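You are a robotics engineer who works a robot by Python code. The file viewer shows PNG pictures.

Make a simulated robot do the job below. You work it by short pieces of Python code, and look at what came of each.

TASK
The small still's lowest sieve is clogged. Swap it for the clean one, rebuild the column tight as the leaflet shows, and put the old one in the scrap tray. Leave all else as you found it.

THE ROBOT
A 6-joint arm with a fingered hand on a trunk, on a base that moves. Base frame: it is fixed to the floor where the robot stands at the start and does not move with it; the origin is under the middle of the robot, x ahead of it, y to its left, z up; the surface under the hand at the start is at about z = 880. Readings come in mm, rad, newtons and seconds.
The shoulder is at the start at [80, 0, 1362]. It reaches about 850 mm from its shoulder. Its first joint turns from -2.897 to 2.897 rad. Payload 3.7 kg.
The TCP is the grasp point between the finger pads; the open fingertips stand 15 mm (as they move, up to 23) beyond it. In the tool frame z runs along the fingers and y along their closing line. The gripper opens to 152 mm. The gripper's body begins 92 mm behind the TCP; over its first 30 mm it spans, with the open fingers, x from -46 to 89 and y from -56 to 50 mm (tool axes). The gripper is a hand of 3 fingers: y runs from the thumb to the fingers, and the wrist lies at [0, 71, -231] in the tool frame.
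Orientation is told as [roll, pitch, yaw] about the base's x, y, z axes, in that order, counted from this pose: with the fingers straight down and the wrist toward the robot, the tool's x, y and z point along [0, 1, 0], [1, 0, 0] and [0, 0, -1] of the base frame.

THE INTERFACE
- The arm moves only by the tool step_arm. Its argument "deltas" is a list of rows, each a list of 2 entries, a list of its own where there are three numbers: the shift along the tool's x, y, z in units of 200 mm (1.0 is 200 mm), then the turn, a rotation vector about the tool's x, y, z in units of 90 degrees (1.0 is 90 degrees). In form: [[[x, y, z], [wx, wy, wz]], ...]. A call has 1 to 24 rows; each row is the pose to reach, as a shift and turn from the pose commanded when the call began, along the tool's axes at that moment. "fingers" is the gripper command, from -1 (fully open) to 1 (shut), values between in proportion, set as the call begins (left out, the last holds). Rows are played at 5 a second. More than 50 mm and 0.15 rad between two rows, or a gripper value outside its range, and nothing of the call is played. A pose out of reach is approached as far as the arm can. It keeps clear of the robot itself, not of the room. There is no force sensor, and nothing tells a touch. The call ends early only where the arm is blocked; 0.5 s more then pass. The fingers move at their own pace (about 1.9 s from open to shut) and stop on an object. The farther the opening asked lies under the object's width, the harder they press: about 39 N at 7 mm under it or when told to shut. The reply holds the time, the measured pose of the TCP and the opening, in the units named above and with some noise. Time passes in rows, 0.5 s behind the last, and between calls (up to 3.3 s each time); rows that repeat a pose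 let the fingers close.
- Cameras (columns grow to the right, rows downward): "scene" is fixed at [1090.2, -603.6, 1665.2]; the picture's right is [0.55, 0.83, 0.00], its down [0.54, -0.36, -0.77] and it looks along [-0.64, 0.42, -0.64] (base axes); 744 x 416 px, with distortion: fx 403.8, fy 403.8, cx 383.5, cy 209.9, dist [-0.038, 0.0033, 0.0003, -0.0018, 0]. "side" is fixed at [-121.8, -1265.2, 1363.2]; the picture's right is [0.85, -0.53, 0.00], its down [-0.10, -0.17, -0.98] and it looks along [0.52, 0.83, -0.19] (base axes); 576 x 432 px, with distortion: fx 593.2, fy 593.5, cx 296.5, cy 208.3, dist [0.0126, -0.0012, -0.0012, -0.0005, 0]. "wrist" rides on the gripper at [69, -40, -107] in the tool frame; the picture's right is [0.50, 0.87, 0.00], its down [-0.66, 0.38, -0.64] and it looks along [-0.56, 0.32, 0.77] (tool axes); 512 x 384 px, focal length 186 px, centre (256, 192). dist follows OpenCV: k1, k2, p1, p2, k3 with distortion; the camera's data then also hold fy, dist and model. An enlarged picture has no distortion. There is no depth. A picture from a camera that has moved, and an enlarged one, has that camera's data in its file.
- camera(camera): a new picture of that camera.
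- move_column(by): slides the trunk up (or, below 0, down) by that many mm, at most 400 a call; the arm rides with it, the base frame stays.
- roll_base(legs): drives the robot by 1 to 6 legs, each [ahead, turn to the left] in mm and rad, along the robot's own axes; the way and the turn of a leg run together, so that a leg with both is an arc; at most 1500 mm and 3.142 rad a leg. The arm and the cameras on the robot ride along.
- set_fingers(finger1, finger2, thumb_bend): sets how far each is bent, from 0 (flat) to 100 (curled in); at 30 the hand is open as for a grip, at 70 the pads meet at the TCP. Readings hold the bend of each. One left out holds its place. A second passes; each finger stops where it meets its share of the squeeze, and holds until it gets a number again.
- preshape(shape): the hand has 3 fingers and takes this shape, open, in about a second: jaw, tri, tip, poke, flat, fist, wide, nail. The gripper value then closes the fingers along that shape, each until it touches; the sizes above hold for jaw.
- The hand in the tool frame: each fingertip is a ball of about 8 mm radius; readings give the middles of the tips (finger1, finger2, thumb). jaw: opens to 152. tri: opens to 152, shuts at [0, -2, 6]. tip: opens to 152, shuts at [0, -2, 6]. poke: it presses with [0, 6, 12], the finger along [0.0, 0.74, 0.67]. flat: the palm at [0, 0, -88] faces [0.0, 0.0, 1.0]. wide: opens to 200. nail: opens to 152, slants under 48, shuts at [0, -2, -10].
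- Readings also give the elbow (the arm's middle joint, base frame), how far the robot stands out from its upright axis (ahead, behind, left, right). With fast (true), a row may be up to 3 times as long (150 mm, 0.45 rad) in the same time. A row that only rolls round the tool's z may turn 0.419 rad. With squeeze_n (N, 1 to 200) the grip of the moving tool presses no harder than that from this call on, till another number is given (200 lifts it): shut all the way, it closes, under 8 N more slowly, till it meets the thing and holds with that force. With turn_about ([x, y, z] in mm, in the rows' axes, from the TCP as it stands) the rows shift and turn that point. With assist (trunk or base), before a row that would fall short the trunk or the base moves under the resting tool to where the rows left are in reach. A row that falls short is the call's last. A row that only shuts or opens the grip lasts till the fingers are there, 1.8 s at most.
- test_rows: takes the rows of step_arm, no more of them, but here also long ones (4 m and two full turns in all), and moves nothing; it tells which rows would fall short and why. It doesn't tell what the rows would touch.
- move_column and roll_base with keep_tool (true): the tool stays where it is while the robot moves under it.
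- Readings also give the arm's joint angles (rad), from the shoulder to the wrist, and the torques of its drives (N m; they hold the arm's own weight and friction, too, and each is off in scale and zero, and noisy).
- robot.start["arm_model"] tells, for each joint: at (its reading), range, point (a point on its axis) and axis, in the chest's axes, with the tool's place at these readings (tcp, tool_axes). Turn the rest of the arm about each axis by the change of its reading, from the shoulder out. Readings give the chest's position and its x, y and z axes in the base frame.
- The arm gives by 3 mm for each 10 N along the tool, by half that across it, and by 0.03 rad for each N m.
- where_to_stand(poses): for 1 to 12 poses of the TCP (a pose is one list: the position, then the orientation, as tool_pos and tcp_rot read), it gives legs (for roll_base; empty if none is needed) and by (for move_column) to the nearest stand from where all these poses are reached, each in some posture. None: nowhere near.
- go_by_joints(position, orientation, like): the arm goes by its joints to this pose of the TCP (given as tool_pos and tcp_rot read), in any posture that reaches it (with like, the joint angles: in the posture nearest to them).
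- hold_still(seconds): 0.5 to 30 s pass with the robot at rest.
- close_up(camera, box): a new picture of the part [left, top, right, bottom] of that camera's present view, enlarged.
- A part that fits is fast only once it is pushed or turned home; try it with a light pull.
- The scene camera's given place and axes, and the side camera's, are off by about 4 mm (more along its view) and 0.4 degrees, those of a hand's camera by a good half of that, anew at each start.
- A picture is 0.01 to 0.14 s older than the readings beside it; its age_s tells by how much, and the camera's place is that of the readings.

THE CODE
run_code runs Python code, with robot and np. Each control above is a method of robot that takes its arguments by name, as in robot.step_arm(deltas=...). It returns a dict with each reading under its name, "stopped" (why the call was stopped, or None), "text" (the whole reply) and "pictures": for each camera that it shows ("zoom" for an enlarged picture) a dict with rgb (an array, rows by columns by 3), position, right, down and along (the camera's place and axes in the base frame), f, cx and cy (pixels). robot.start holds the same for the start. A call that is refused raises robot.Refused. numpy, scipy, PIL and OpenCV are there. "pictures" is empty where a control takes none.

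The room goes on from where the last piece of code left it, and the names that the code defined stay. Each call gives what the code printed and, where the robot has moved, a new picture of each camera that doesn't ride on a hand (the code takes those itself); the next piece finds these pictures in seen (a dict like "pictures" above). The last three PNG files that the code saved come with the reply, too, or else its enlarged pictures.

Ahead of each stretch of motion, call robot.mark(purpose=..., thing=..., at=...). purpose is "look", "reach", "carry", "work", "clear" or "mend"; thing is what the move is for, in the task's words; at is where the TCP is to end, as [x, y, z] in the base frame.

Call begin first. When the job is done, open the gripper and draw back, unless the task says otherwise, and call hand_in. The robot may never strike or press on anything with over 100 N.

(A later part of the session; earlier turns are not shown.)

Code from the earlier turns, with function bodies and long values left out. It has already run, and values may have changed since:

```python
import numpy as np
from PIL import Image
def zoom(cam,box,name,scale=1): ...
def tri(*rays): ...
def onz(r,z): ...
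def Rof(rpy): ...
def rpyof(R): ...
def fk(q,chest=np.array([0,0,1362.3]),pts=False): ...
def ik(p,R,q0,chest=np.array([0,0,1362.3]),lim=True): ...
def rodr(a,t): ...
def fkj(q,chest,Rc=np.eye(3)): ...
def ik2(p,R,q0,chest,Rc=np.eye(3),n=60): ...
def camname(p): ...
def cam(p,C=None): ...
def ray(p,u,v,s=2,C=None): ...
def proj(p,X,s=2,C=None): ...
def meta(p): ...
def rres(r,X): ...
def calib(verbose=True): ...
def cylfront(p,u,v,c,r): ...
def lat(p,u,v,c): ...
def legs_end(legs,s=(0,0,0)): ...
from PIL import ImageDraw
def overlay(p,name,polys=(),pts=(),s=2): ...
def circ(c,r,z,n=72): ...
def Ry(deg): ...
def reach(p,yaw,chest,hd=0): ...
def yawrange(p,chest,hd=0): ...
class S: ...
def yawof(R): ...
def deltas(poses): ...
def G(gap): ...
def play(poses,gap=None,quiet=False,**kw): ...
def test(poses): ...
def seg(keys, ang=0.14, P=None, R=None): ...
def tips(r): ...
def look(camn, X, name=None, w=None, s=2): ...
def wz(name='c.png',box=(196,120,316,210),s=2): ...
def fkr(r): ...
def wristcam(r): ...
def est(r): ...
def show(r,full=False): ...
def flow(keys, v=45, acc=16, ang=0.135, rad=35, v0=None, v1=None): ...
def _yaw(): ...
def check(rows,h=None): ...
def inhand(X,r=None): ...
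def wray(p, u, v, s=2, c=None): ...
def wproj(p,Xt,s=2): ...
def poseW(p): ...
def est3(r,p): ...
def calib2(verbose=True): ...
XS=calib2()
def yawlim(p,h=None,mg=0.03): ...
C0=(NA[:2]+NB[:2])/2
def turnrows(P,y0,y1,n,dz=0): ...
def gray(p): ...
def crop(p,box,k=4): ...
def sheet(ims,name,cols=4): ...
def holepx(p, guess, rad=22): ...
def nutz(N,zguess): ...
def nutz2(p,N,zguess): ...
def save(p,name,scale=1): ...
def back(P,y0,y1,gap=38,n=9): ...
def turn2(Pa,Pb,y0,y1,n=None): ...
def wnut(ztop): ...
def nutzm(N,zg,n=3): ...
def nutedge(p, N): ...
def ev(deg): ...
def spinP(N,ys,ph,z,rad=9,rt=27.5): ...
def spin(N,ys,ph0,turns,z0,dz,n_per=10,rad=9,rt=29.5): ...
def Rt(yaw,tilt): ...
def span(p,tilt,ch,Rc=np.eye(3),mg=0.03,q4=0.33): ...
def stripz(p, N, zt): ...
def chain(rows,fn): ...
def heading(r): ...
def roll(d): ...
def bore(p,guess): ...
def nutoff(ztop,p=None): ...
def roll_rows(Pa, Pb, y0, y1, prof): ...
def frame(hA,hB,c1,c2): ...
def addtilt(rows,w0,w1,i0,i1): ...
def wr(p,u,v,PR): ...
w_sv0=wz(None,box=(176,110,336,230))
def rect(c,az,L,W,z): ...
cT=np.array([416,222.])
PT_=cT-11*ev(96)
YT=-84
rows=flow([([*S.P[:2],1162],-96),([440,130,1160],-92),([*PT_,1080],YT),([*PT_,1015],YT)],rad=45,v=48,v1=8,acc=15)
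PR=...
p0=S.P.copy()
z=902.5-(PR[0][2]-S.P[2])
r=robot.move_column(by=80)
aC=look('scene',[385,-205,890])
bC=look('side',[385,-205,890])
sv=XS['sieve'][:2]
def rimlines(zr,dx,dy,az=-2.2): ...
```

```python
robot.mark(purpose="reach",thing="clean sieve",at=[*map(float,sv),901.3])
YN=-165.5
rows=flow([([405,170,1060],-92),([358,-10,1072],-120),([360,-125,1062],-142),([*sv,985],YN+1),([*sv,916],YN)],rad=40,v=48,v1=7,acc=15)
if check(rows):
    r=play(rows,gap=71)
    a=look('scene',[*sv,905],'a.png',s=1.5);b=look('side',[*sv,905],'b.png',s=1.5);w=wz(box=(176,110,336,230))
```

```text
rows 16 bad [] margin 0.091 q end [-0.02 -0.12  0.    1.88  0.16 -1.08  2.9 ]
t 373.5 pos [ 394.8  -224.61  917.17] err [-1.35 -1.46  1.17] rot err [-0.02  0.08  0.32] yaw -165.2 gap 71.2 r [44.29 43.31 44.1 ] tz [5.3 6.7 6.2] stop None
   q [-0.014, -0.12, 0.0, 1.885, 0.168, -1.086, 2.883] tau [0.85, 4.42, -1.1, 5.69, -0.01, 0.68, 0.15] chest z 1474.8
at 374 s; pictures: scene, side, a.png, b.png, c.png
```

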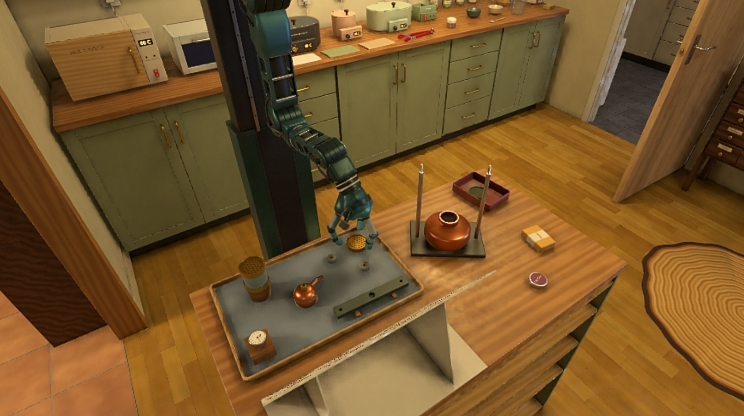

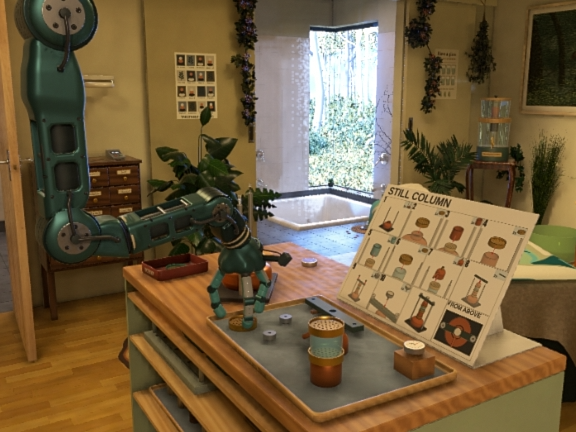

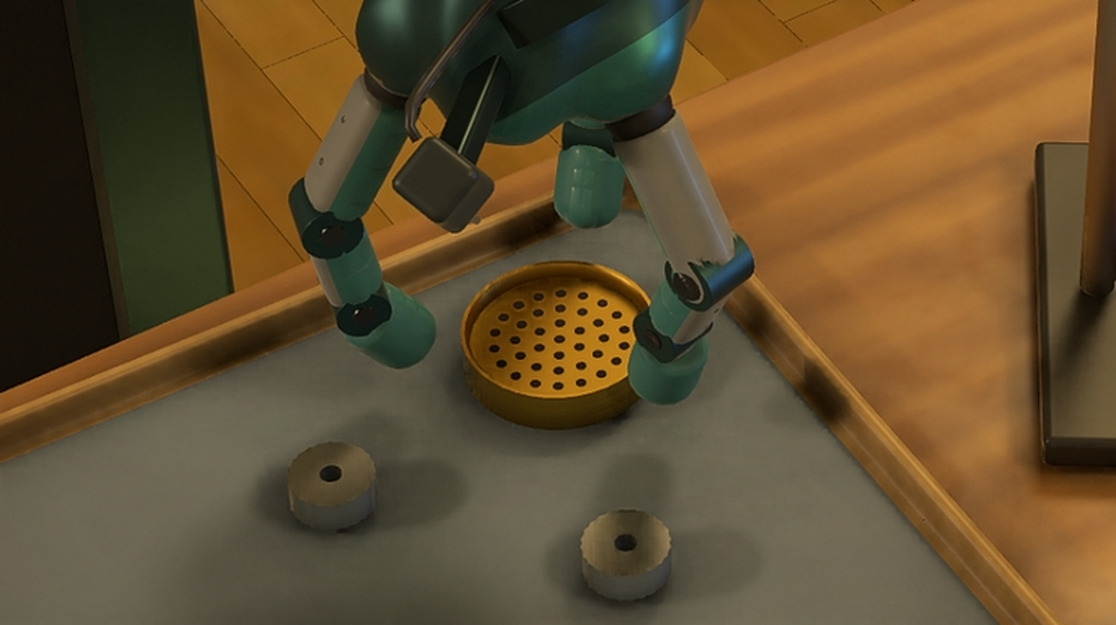

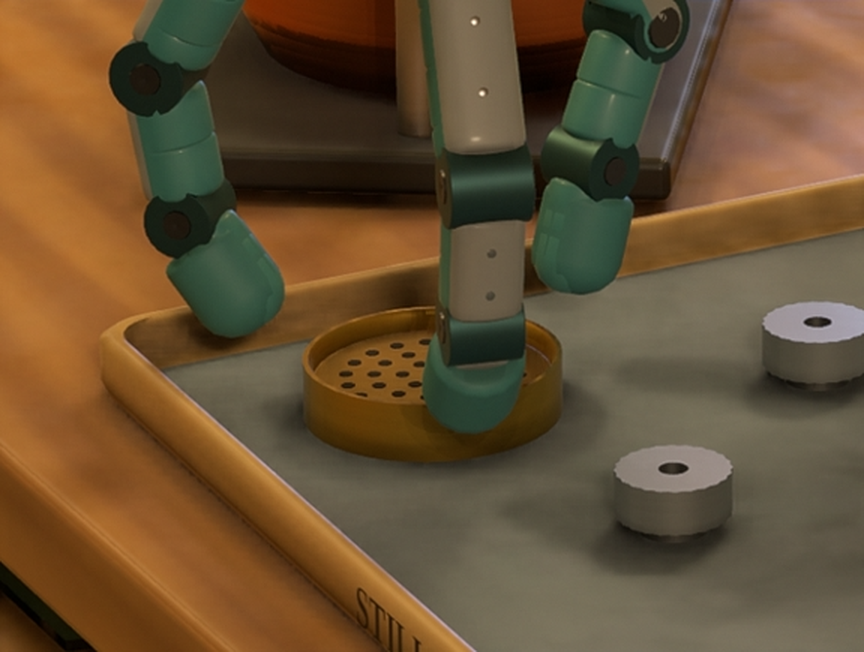

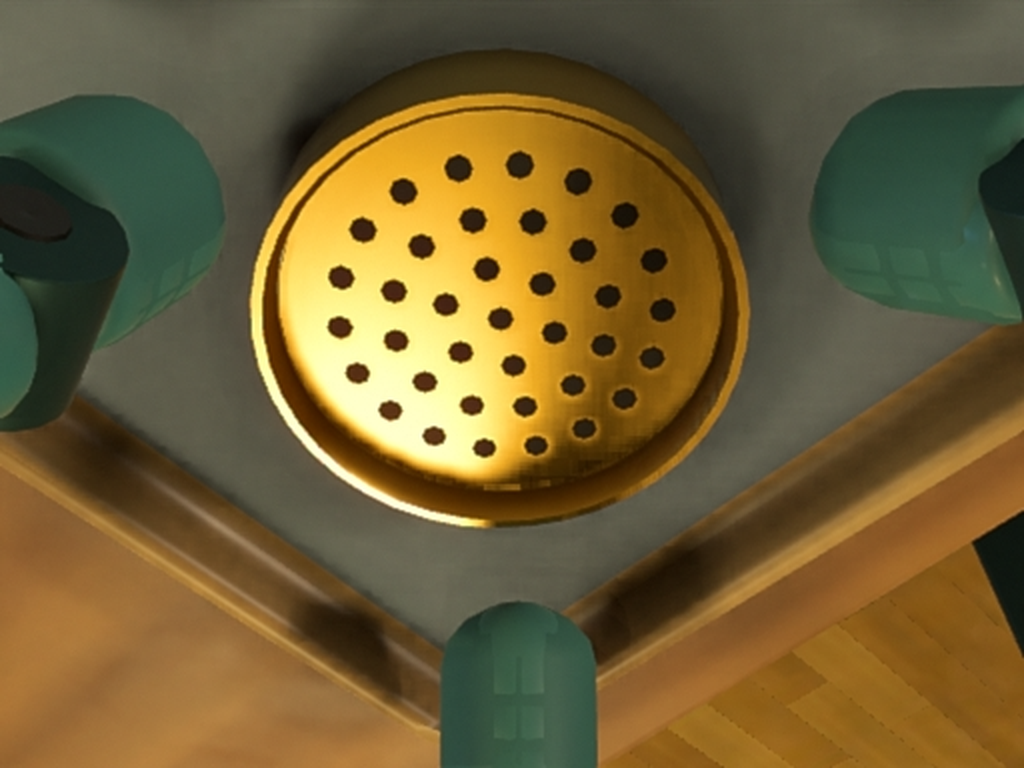

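```python
print(S.P, S.yaw())
print({k:S.last[k] for k in S.last if k not in ('text','pictures')})
P,R=est3(S.last,w); o=onz(wray(w,500,318),P[2]-893.3); d=R@np.r_[o[:2],0]
print(P,o,d)
```

```text
[ 396.15 -223.15  916.  ] -165.5
{'stopped': None, 't': 373.5, 'tool_pos': [394.9, -224.5, 916.8], 'tcp_rot': [0.0, -0.003, -2.883], 'finger_gap': 71.2, 'shape': 'jaw', 'bend': [51.0, 51.0, 51.0], 'fingertips': [[38.5, 21.9, 5.3], [-37.6, 21.5, 6.7], [0.4, -44.1, 6.2]], 'joint angles': [-0.014, -0.12, 0.0, 1.885, 0.168, -1.086, 2.883], 'joint torques': [0.85, 4.42, -1.1, 5.69, -0.01, 0.68, 0.15], 'elbow': [65.1, -247.0, 1130.2], "joints allow a turn about the tool's z of": [0.0, -1.571], 'trunk travel left (down, up)': [-835.0, 5.0], 'robot x, y, heading': [-9.0, -252.9, 0.011], 'stands out': [486.0, 268.0, 304.0, 304.0], 'chest position': [-11.1, -250.3, 1474.8], 'chest axes': [[0.9999, 0.0121, 0.0], [-0.0121, 0.9999, 0.0001], [0.0, -0.0001, 1.0]]}
[ 394.54 -224.23  917.39] [-0.84 -1.4  24.09] [ 1.14  1.17 -0.  ]
at 374 s; pictures: none, as the robot has not moved
```

```python
w=wz('c.png',box=(176,110,336,230))
print(w['rgb'].shape)
a=look('scene',np.array([396.,-223.,905.]),'a.png',w=100)
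b=look('side',np.array([396.,-223.,905.]),'b.png',w=100)
```

```text
(384, 512, 3)
at 374 s; pictures: c.png, a.png, b.png
```

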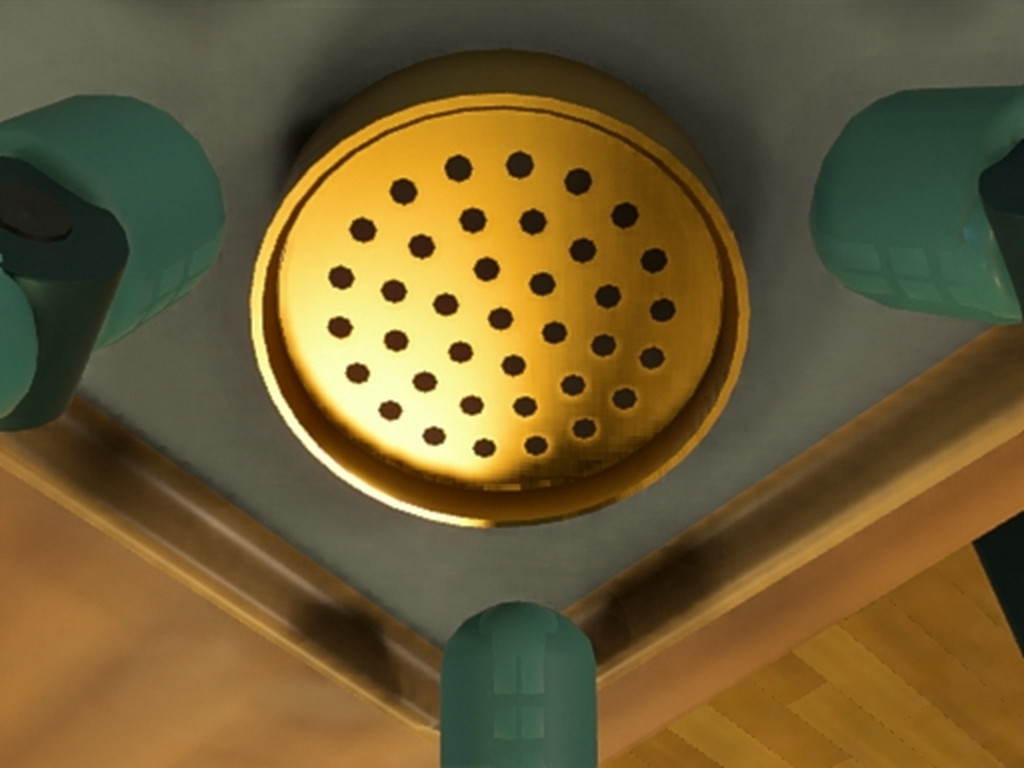

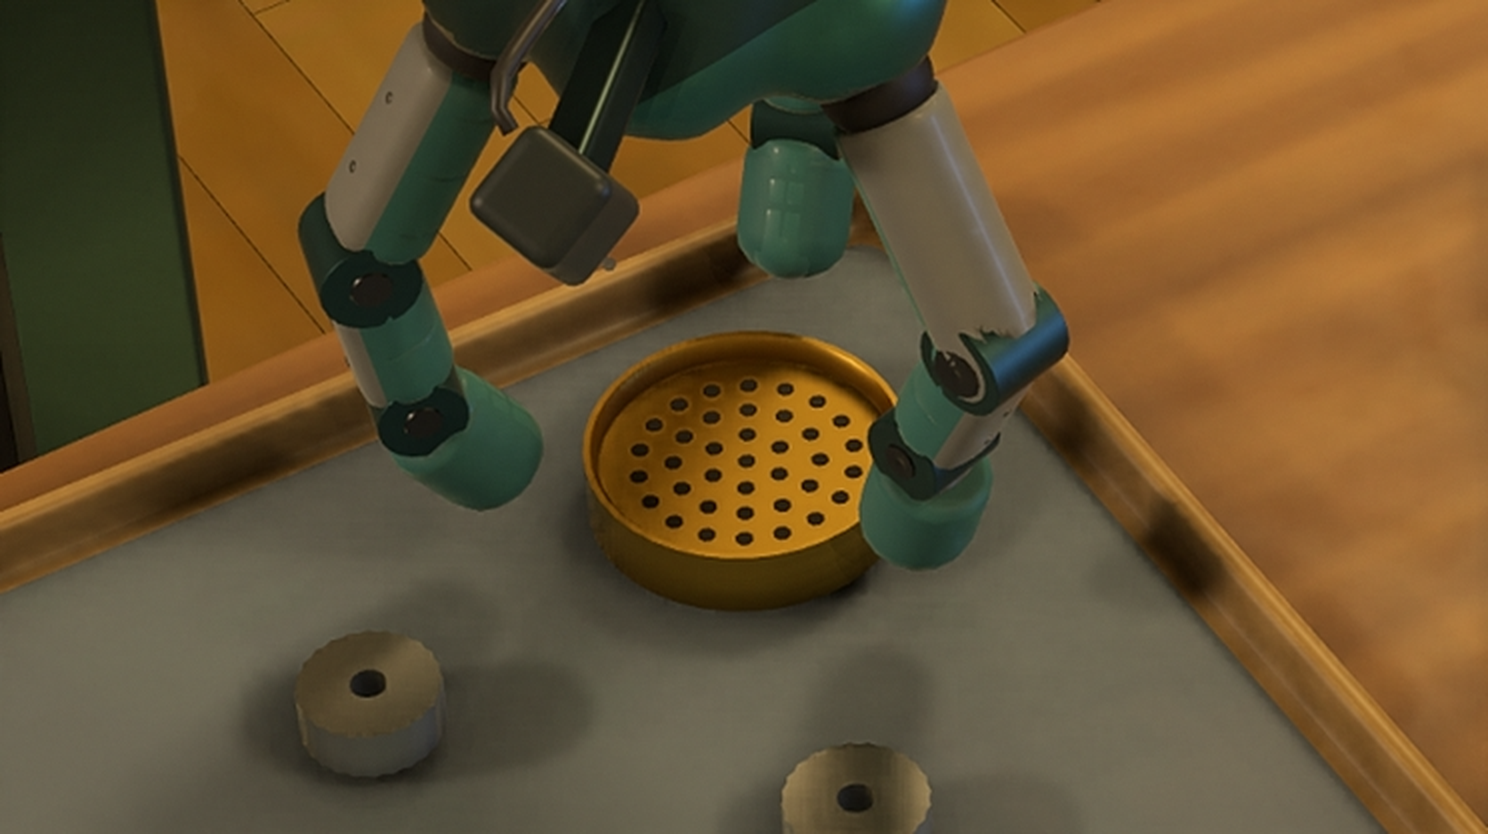

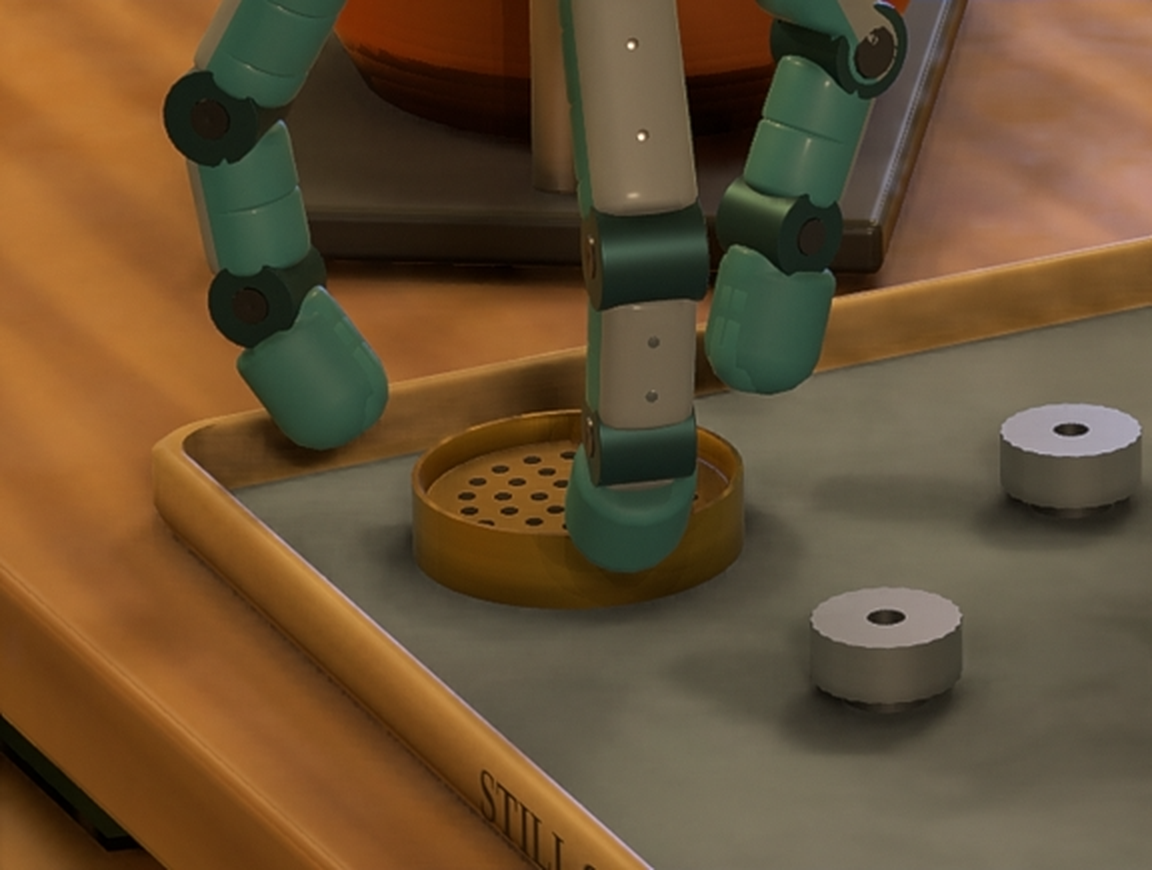

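```python
Pg=S.P+np.array([1.14,1.17,-16.1])
robot.mark(purpose="reach",thing="clean sieve",at=[float(v) for v in Pg])
rows=[(S.P+np.array([0.8,0.8,-6]),S.R),(S.P+np.array([1.14,1.17,-12.5]),S.R),(Pg,S.R)]
r=play(rows)
r=play([(S.P,S.R)],gap=0,squeeze_n=14)
w=wz('c.png',box=(176,110,336,230))
print(est3(S.last,w))
a=look('scene',np.array([396.,-223.,900.]),'a.png',w=100)
b=look('side',np.array([396.,-223.,900.]),'b.png',w=100)
```

```text
t 374.4 pos [ 395.47 -223.03  901.  ] err [-1.82 -1.05  1.1 ] rot err [-0.01  0.05  0.4 ] yaw -165.1 gap 71.2 r [44.29 43.31 44.1 ] tz [5.3 6.7 6.2] stop None
   q [-0.019, -0.12, 0.0, 1.824, 0.171, -1.026, 2.876] tau [0.38, 5.37, -0.6, 5.34, -0.1, 0.66, 0.11] chest z 1474.8
t 375.9 pos [ 395.19 -223.09  901.04] err [-2.09 -1.11  1.14] rot err [-0.01  0.02  0.39] yaw -165.1 gap 54.2 r [34.78 34.72 36.5 ] tz [6.4 5.5 5.8] stop None
   q [-0.019, -0.122, 0.0, 1.826, 0.171, -1.025, 2.876] tau [1.06, 5.64, -0.22, 5.57, 0.02, 0.64, 0.17] chest z 1474.8
(array([ 395.14, -222.86,  901.1 ]), array([[ 0.26, -0.97, -0.  ],
       [-0.97, -0.26,  0.  ],
       [-0.  ,  0.  , -1.  ]]))
at 376 s; pictures: scene, side, c.png, a.png, b.png
```

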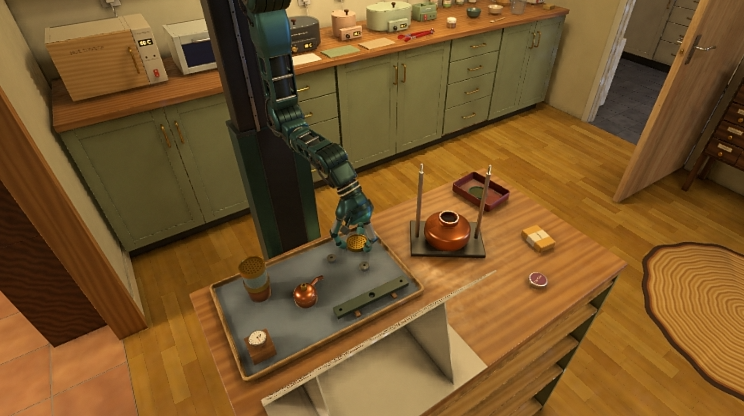

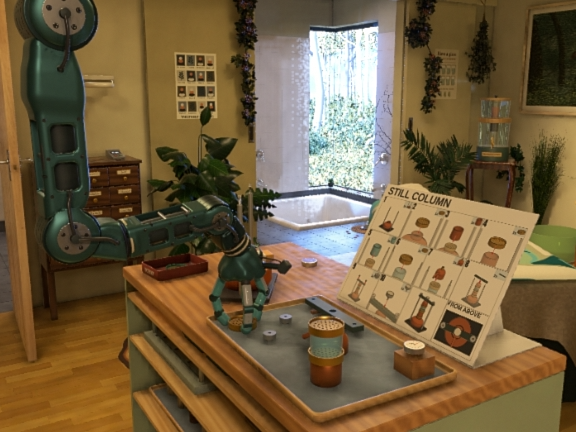

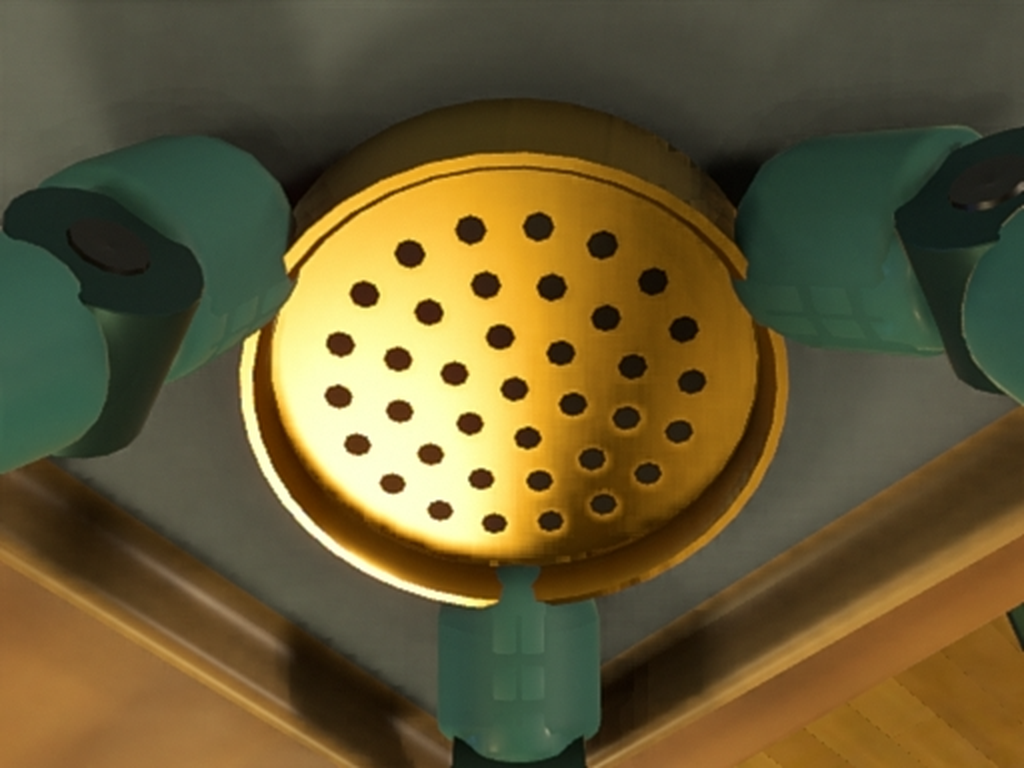

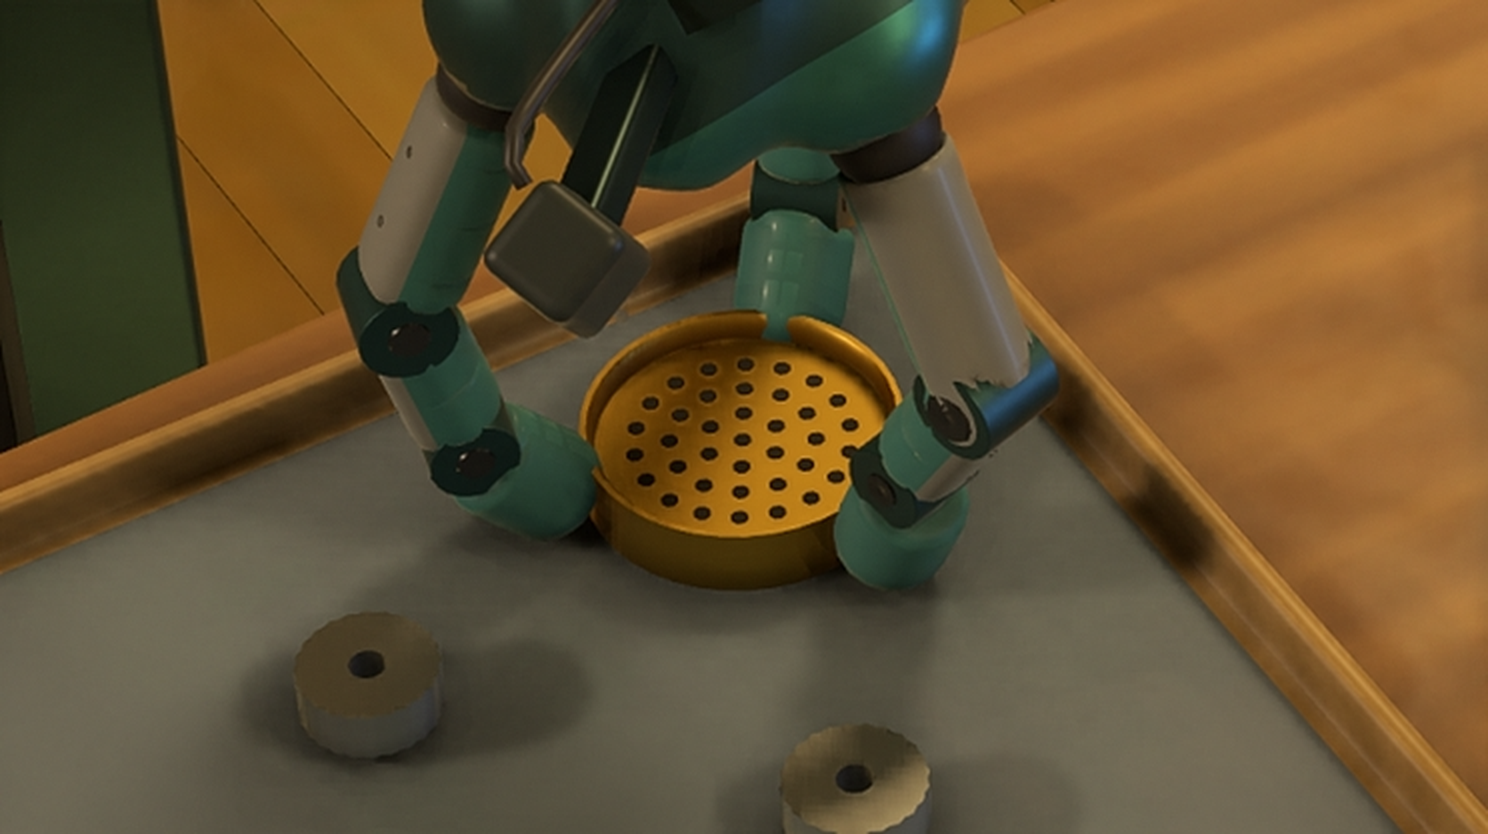

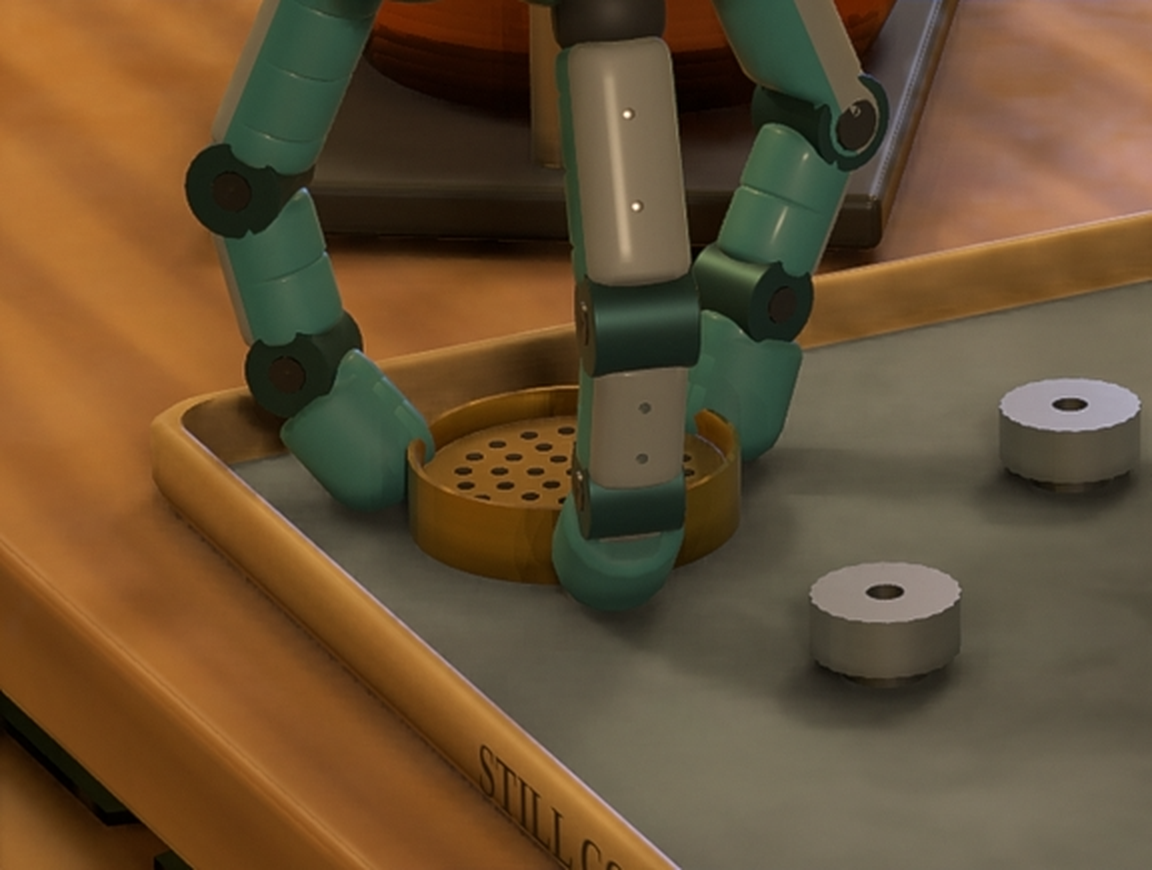

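```python
w_cs0=w; r_cs0=S.last
P,R=est3(S.last,w); o=onz(wray(w,514,388),P[2]-893.3); print('in hand centre of plate',o)
cs_off=o.copy()
for p in [(400,-220,1000),(420,-200,1100),(440,-170,1165),(480,-90,1168),(516,-6,1168),(516,-6,1100),(516,-6,1000),(516,-6,978)]:
    print(p,yawlim(np.array(p,float)))
print(type(w_sv0), w_sv0['rgb'].shape)
save(w_sv0,'c.png') if 'save' in globals() else None
```

```text
in hand centre of plate [ 0.48 -0.18  7.8 ]
(400, -220, 1000) (-165, -93)
(420, -200, 1100) (-159, -121)
(440, -170, 1165) None
(480, -90, 1168) (-143, -115)
(516, -6, 1168) (-139, -81)
(516, -6, 1100) (-139, -63)
(516, -6, 1000) (-143, -29)
(516, -6, 978) (-143, -39)
<class 'dict'> (384, 512, 3)
at 376 s; pictures: c.png
```

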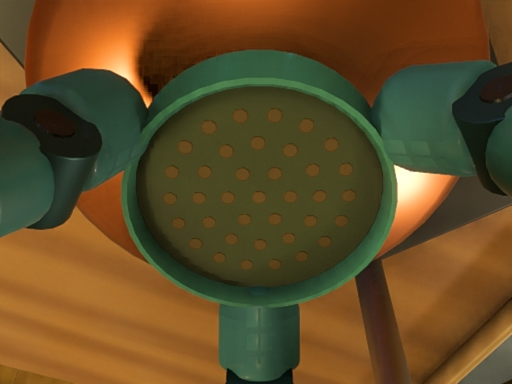

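```python
for p in [(410,-220,970),(450,-205,1050),(490,-180,1130),(505,-160,1165),(512,-120,1168),(514,-70,1168)]:
    print(p,yawlim(np.array(p,float)))
Pa=S.P.copy()
keys=[(Pa+[0,0,45],-163.),(np.array([490,-185,1110.]),-135.),(np.array([508,-150,1168.]),-129.),(np.array([516.5,-6,1168.]),-100.),(np.array([516.5,-6,1130.]),-96.)]
rows=flow(keys,v=42,acc=14,rad=30)
print(len(rows)); print(check(rows))
for p,R_ in rows: print(np.round(p,1), round(float(np.degrees(np.arctan2(R_[1,1],R_[0,1]))),1))
```

```text
(410, -220, 970) (-167, -85)
(450, -205, 1050) (-163, -99)
(490, -180, 1130) (-157, -113)
(505, -160, 1165) (-153, -121)
(512, -120, 1168) (-149, -111)
(514, -70, 1168) (-143, -97)
15
rows 15 bad [] margin 0.089 q end [-0.36  0.68  0.    1.53  0.62 -1.79  2.32]
True
[ 397.3 -222.   908. ] -165.0
[ 398.  -221.7  929.6] -163.7
[ 407.8 -217.8  963. ] -159.9
[ 427.1 -210.1  997.9] -154.0
[ 446.6 -202.3 1032.7] -148.1
[ 466.1 -194.5 1067.4] -142.2
[ 484.9 -185.6 1102.2] -136.5
[ 498.3 -168.9 1136.6] -132.2
[ 507.4 -141.6 1164. ] -127.2
[ 510.7 -104.2 1168. ] -119.8
[ 512.9  -67.  1168. ] -112.3
[ 515.1  -30.  1167.7] -104.8
[ 516.4   -7.5 1154.2] -98.9
[ 516.5   -6.  1135.4] -96.6
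[ 516.5   -6.  1130. ] -96.0
at 376 s; pictures: none, as the robot has not moved
```

```python
keys=[(Pa+[0,0,45],-163.),(np.array([490,-185,1110.]),-135.),(np.array([508,-150,1169.]),-129.),(np.array([516.0,-6,1171.]),-99.),(np.array([516.0,-5.5,1120.]),-96.),(np.array([516.0,-5.5,996.]),-96.)]
rows=flow(keys,v=42,acc=14,rad=25)
print(len(rows)); ok=check(rows)
for p,R_ in rows: print(np.round(p,1), round(float(np.degrees(np.arctan2(R_[1,1],R_[0,1]))),1))
if ok and len(rows)<=24:
    robot.mark(purpose="carry",thing="clean sieve",at=[516.0,-5.5,978.0])
    r=play(rows)
    w=wz('c.png',box=(176,110,336,230))
    print(est3(S.last,w))
    a=look('scene',np.array([516.,-6.,975.]),'a.png',w=90)
    b=look('side',np.array([516.,-6.,975.]),'b.png',w=90)
```

```text
18
rows 18 bad [] margin 0.081 q end [-0.36  0.56  0.    1.24  0.61 -1.45  2.08]
[ 397.3 -222.   908.3] -165.0
[ 397.9 -221.7  930.6] -163.7
[ 408.5 -217.5  964.8] -159.6
[ 428.6 -209.5 1000.7] -153.5
[ 448.8 -201.4 1036.6] -147.4
[ 469.  -193.4 1072.5] -141.4
[ 488.  -183.6 1108.5] -135.6
[ 500.3 -164.9 1143.8] -131.6
[ 508.6 -134.4 1168.4] -125.7
[ 510.9  -97.2 1169.7] -118.0
[ 513.   -60.2 1170.2] -110.3
[ 515.   -23.3 1170. ] -102.6
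[ 516.    -5.7 1138.6] -97.1
[ 516.    -5.5 1096.6] -96.0
[ 516.    -5.5 1054.7] -96.0
[ 516.    -5.5 1021.2] -96.0
[ 516.    -5.5 1001.6] -96.0
[516.   -5.5 996. ] -96.0
t 380.0 pos [513.29  -6.09 996.61] err [-2.71 -0.59  0.61] rot err [ 0.12  0.06 -0.1 ] yaw -96.1 gap 54.1 r [34.78 34.72 36.5 ] tz [6.4 5.5 5.8] stop None
   q [-0.363, 0.545, 0.0, 1.258, 0.613, -1.457, 2.091] tau [0.52, 15.29, -0.88, 5.51, 0.37, 0.44, 0.04] chest z 1474.8
(array([513.32,  -6.21, 996.92]), array([[ 0.99, -0.11, -0.  ],
       [-0.11, -0.99,  0.  ],
       [-0.  , -0.  , -1.  ]]))
at 380 s; pictures: scene, side, c.png, a.png, b.png
```

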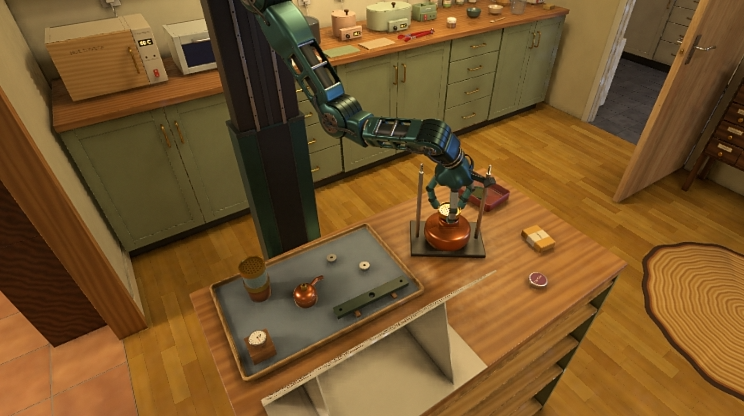

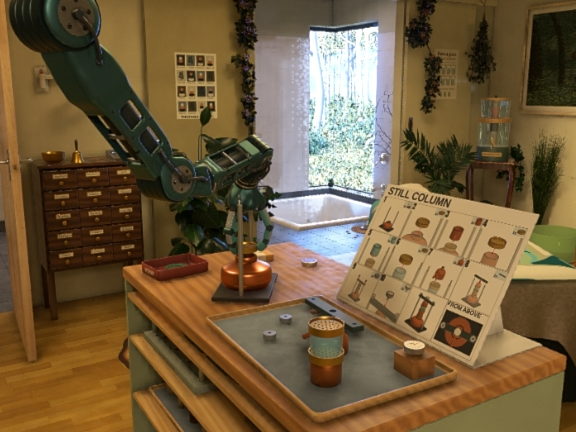

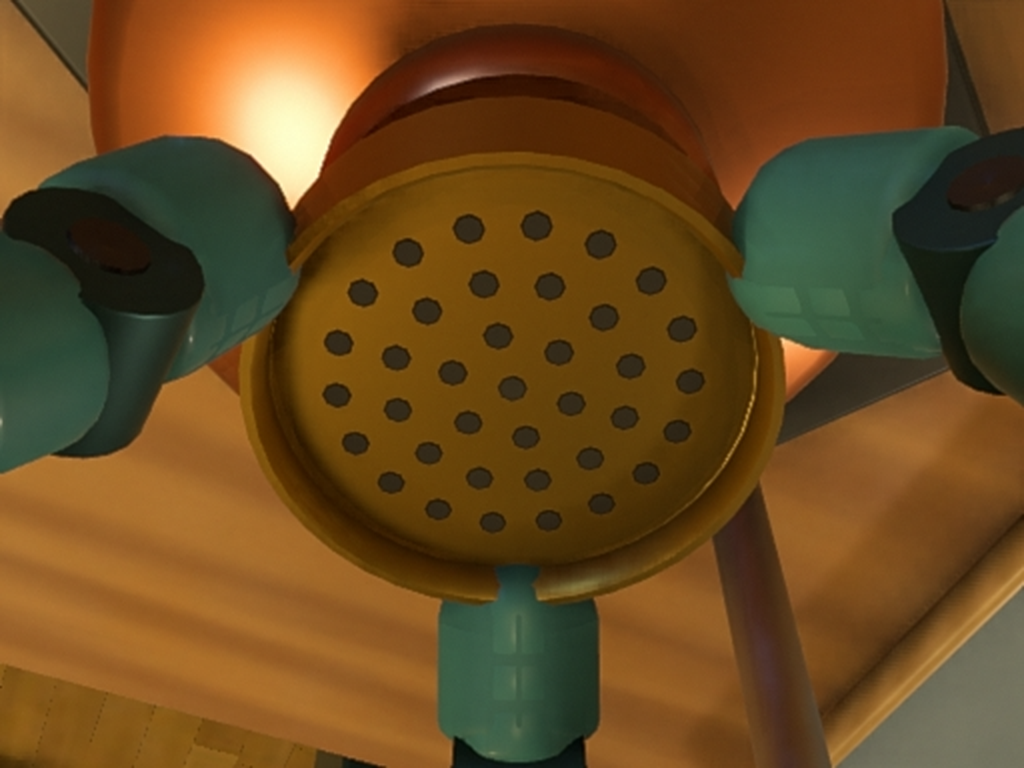

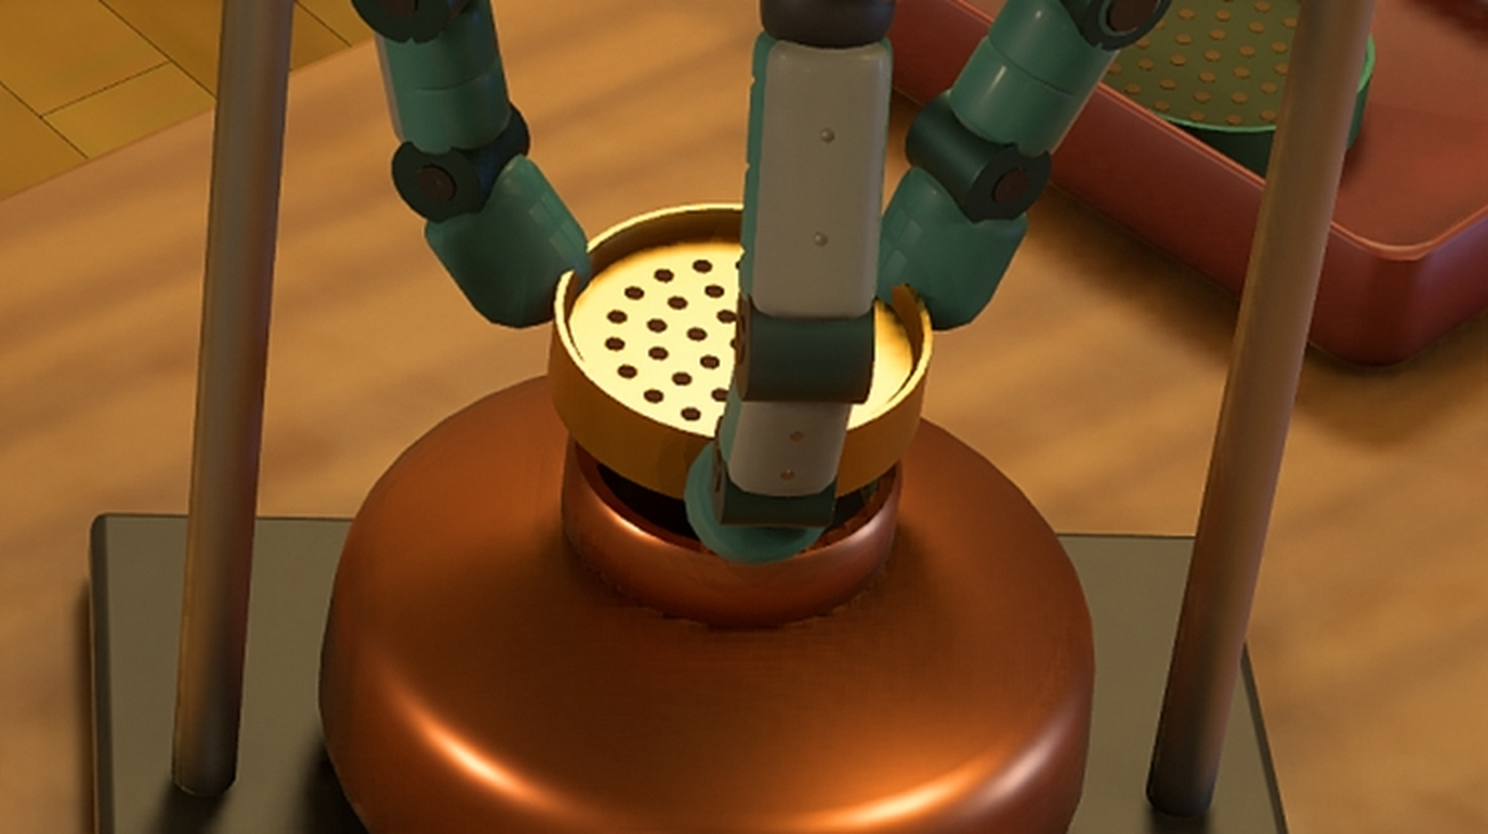

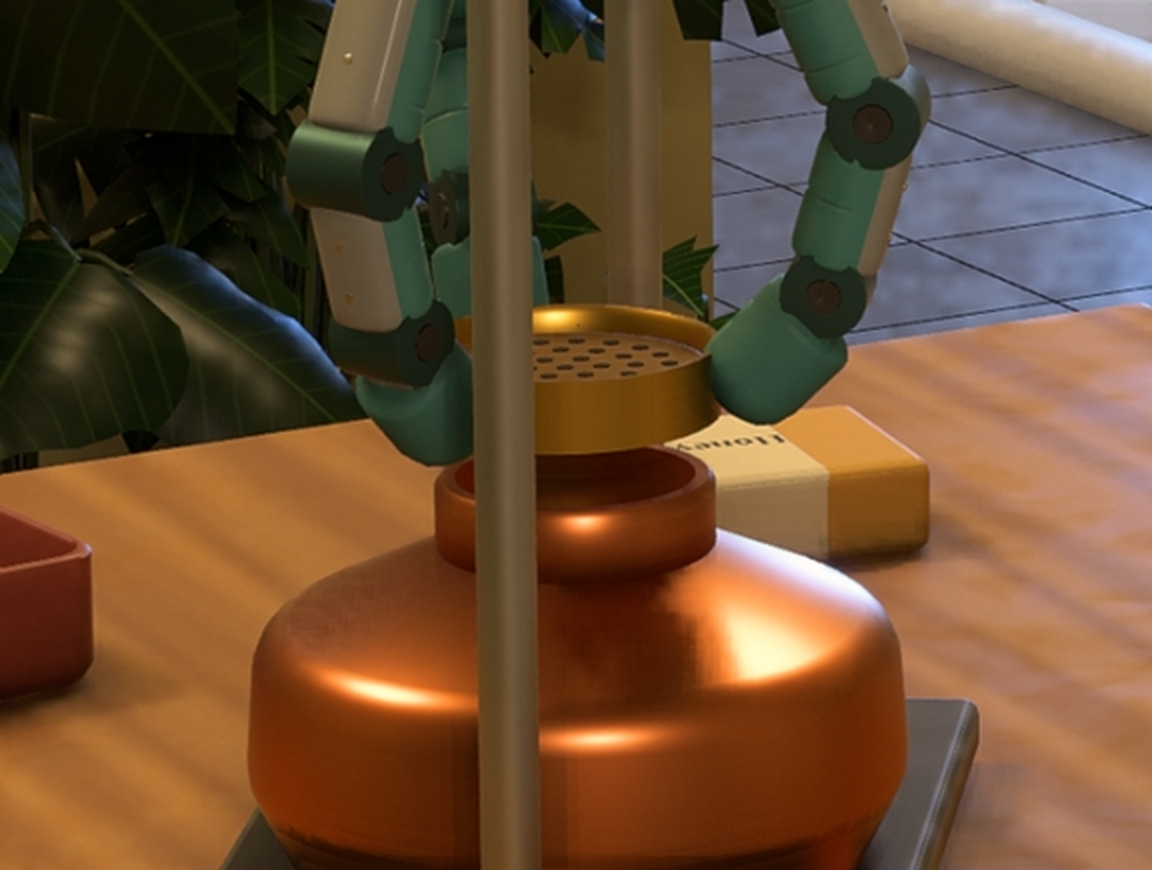

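```python
P,R=est3(S.last,w)
o=onz(wray(w,512,388),7.8); c=P+R@o; print('sieve plate centre',c)
zb=c[2]-8.9; zt=c[2]+5.1
for pic,nm in ((a,'a.png'),(b,'b.png')):
    overlay(pic,nm,polys=[circ(c[:2],30,zb),circ(c[:2],30,zt),circ(C0[:2],27,967)])
# wrist
from PIL import Image, ImageDraw
def woverlay(p,name,polys,PR,s=2):
    im=Image.fromarray(p['rgb'].astype(np.uint8)).resize((p['rgb'].shape[1]*s,p['rgb'].shape[0]*s),Image.LANCZOS)
    dr=ImageDraw.Draw(im); P_,R_=PR
    for pl in polys:
        for X in pl:
            u,v=wproj(p,R_.T@(np.array(X)-P_),s)
            dr.ellipse([u-1,v-1,u+1,v+1],fill=(0,255,255))
    im.save(name)
woverlay(w,'c.png',[circ(c[:2],30,zb),circ(c[:2],30,zt),circ(C0[:2],27,967),circ(C0[:2],23,967)],(P,R))
```

```text
sieve plate centre [513.71  -5.86 989.12]
Traceback (most recent call last):
  File "code80", line 5, in <module>
    overlay(pic,nm,polys=[circ(c[:2],30,zb),circ(c[:2],30,zt),circ(C0[:2],27,967)])
    ~~~~~~~^^^^^^^^^^^^^^^^^^^^^^^^^^^^^^^^^^^^^^^^^^^^^^^^^^^^^^^^^^^^^^^^^^^^^^^^
  File "code15", line 6, in overlay
    for P,c in polys: d.line([tuple(x) for x in proj(p,np.array(P),s)],fill=c,width=1)
        ^^^
ValueError: too many values to unpack (expected 2)
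at 380 s; pictures: none, as the robot has not moved
```

```python
for pic,nm in ((a,'a.png'),(b,'b.png')):
    overlay(pic,nm,polys=[(circ(c[:2],30,zb),'cyan'),(circ(c[:2],30,zt),'cyan'),(circ(C0[:2],27,967),'lime')])
from PIL import Image, ImageDraw
def woverlay(p,name,polys,PR,s=2):
    im=Image.fromarray(p['rgb'].astype(np.uint8)).resize((p['rgb'].shape[1]*s,p['rgb'].shape[0]*s),Image.LANCZOS)
    dr=ImageDraw.Draw(im); P_,R_=PR
    for pl,col in polys:
        for X in pl:
            u,v=np.ravel(wproj(p,R_.T@(np.array(X)-P_),s))
            dr.ellipse([u-1,v-1,u+1,v+1],fill=col)
    im.save(name)
woverlay(w,'c.png',[(circ(c[:2],30,zb),'cyan'),(circ(c[:2],30,zt),'cyan'),(circ(C0[:2],27,967),'lime'),(circ(C0[:2],23,967),'lime')],(P,R))
```

```text
at 380 s; pictures: a.png, b.png, c.png
```

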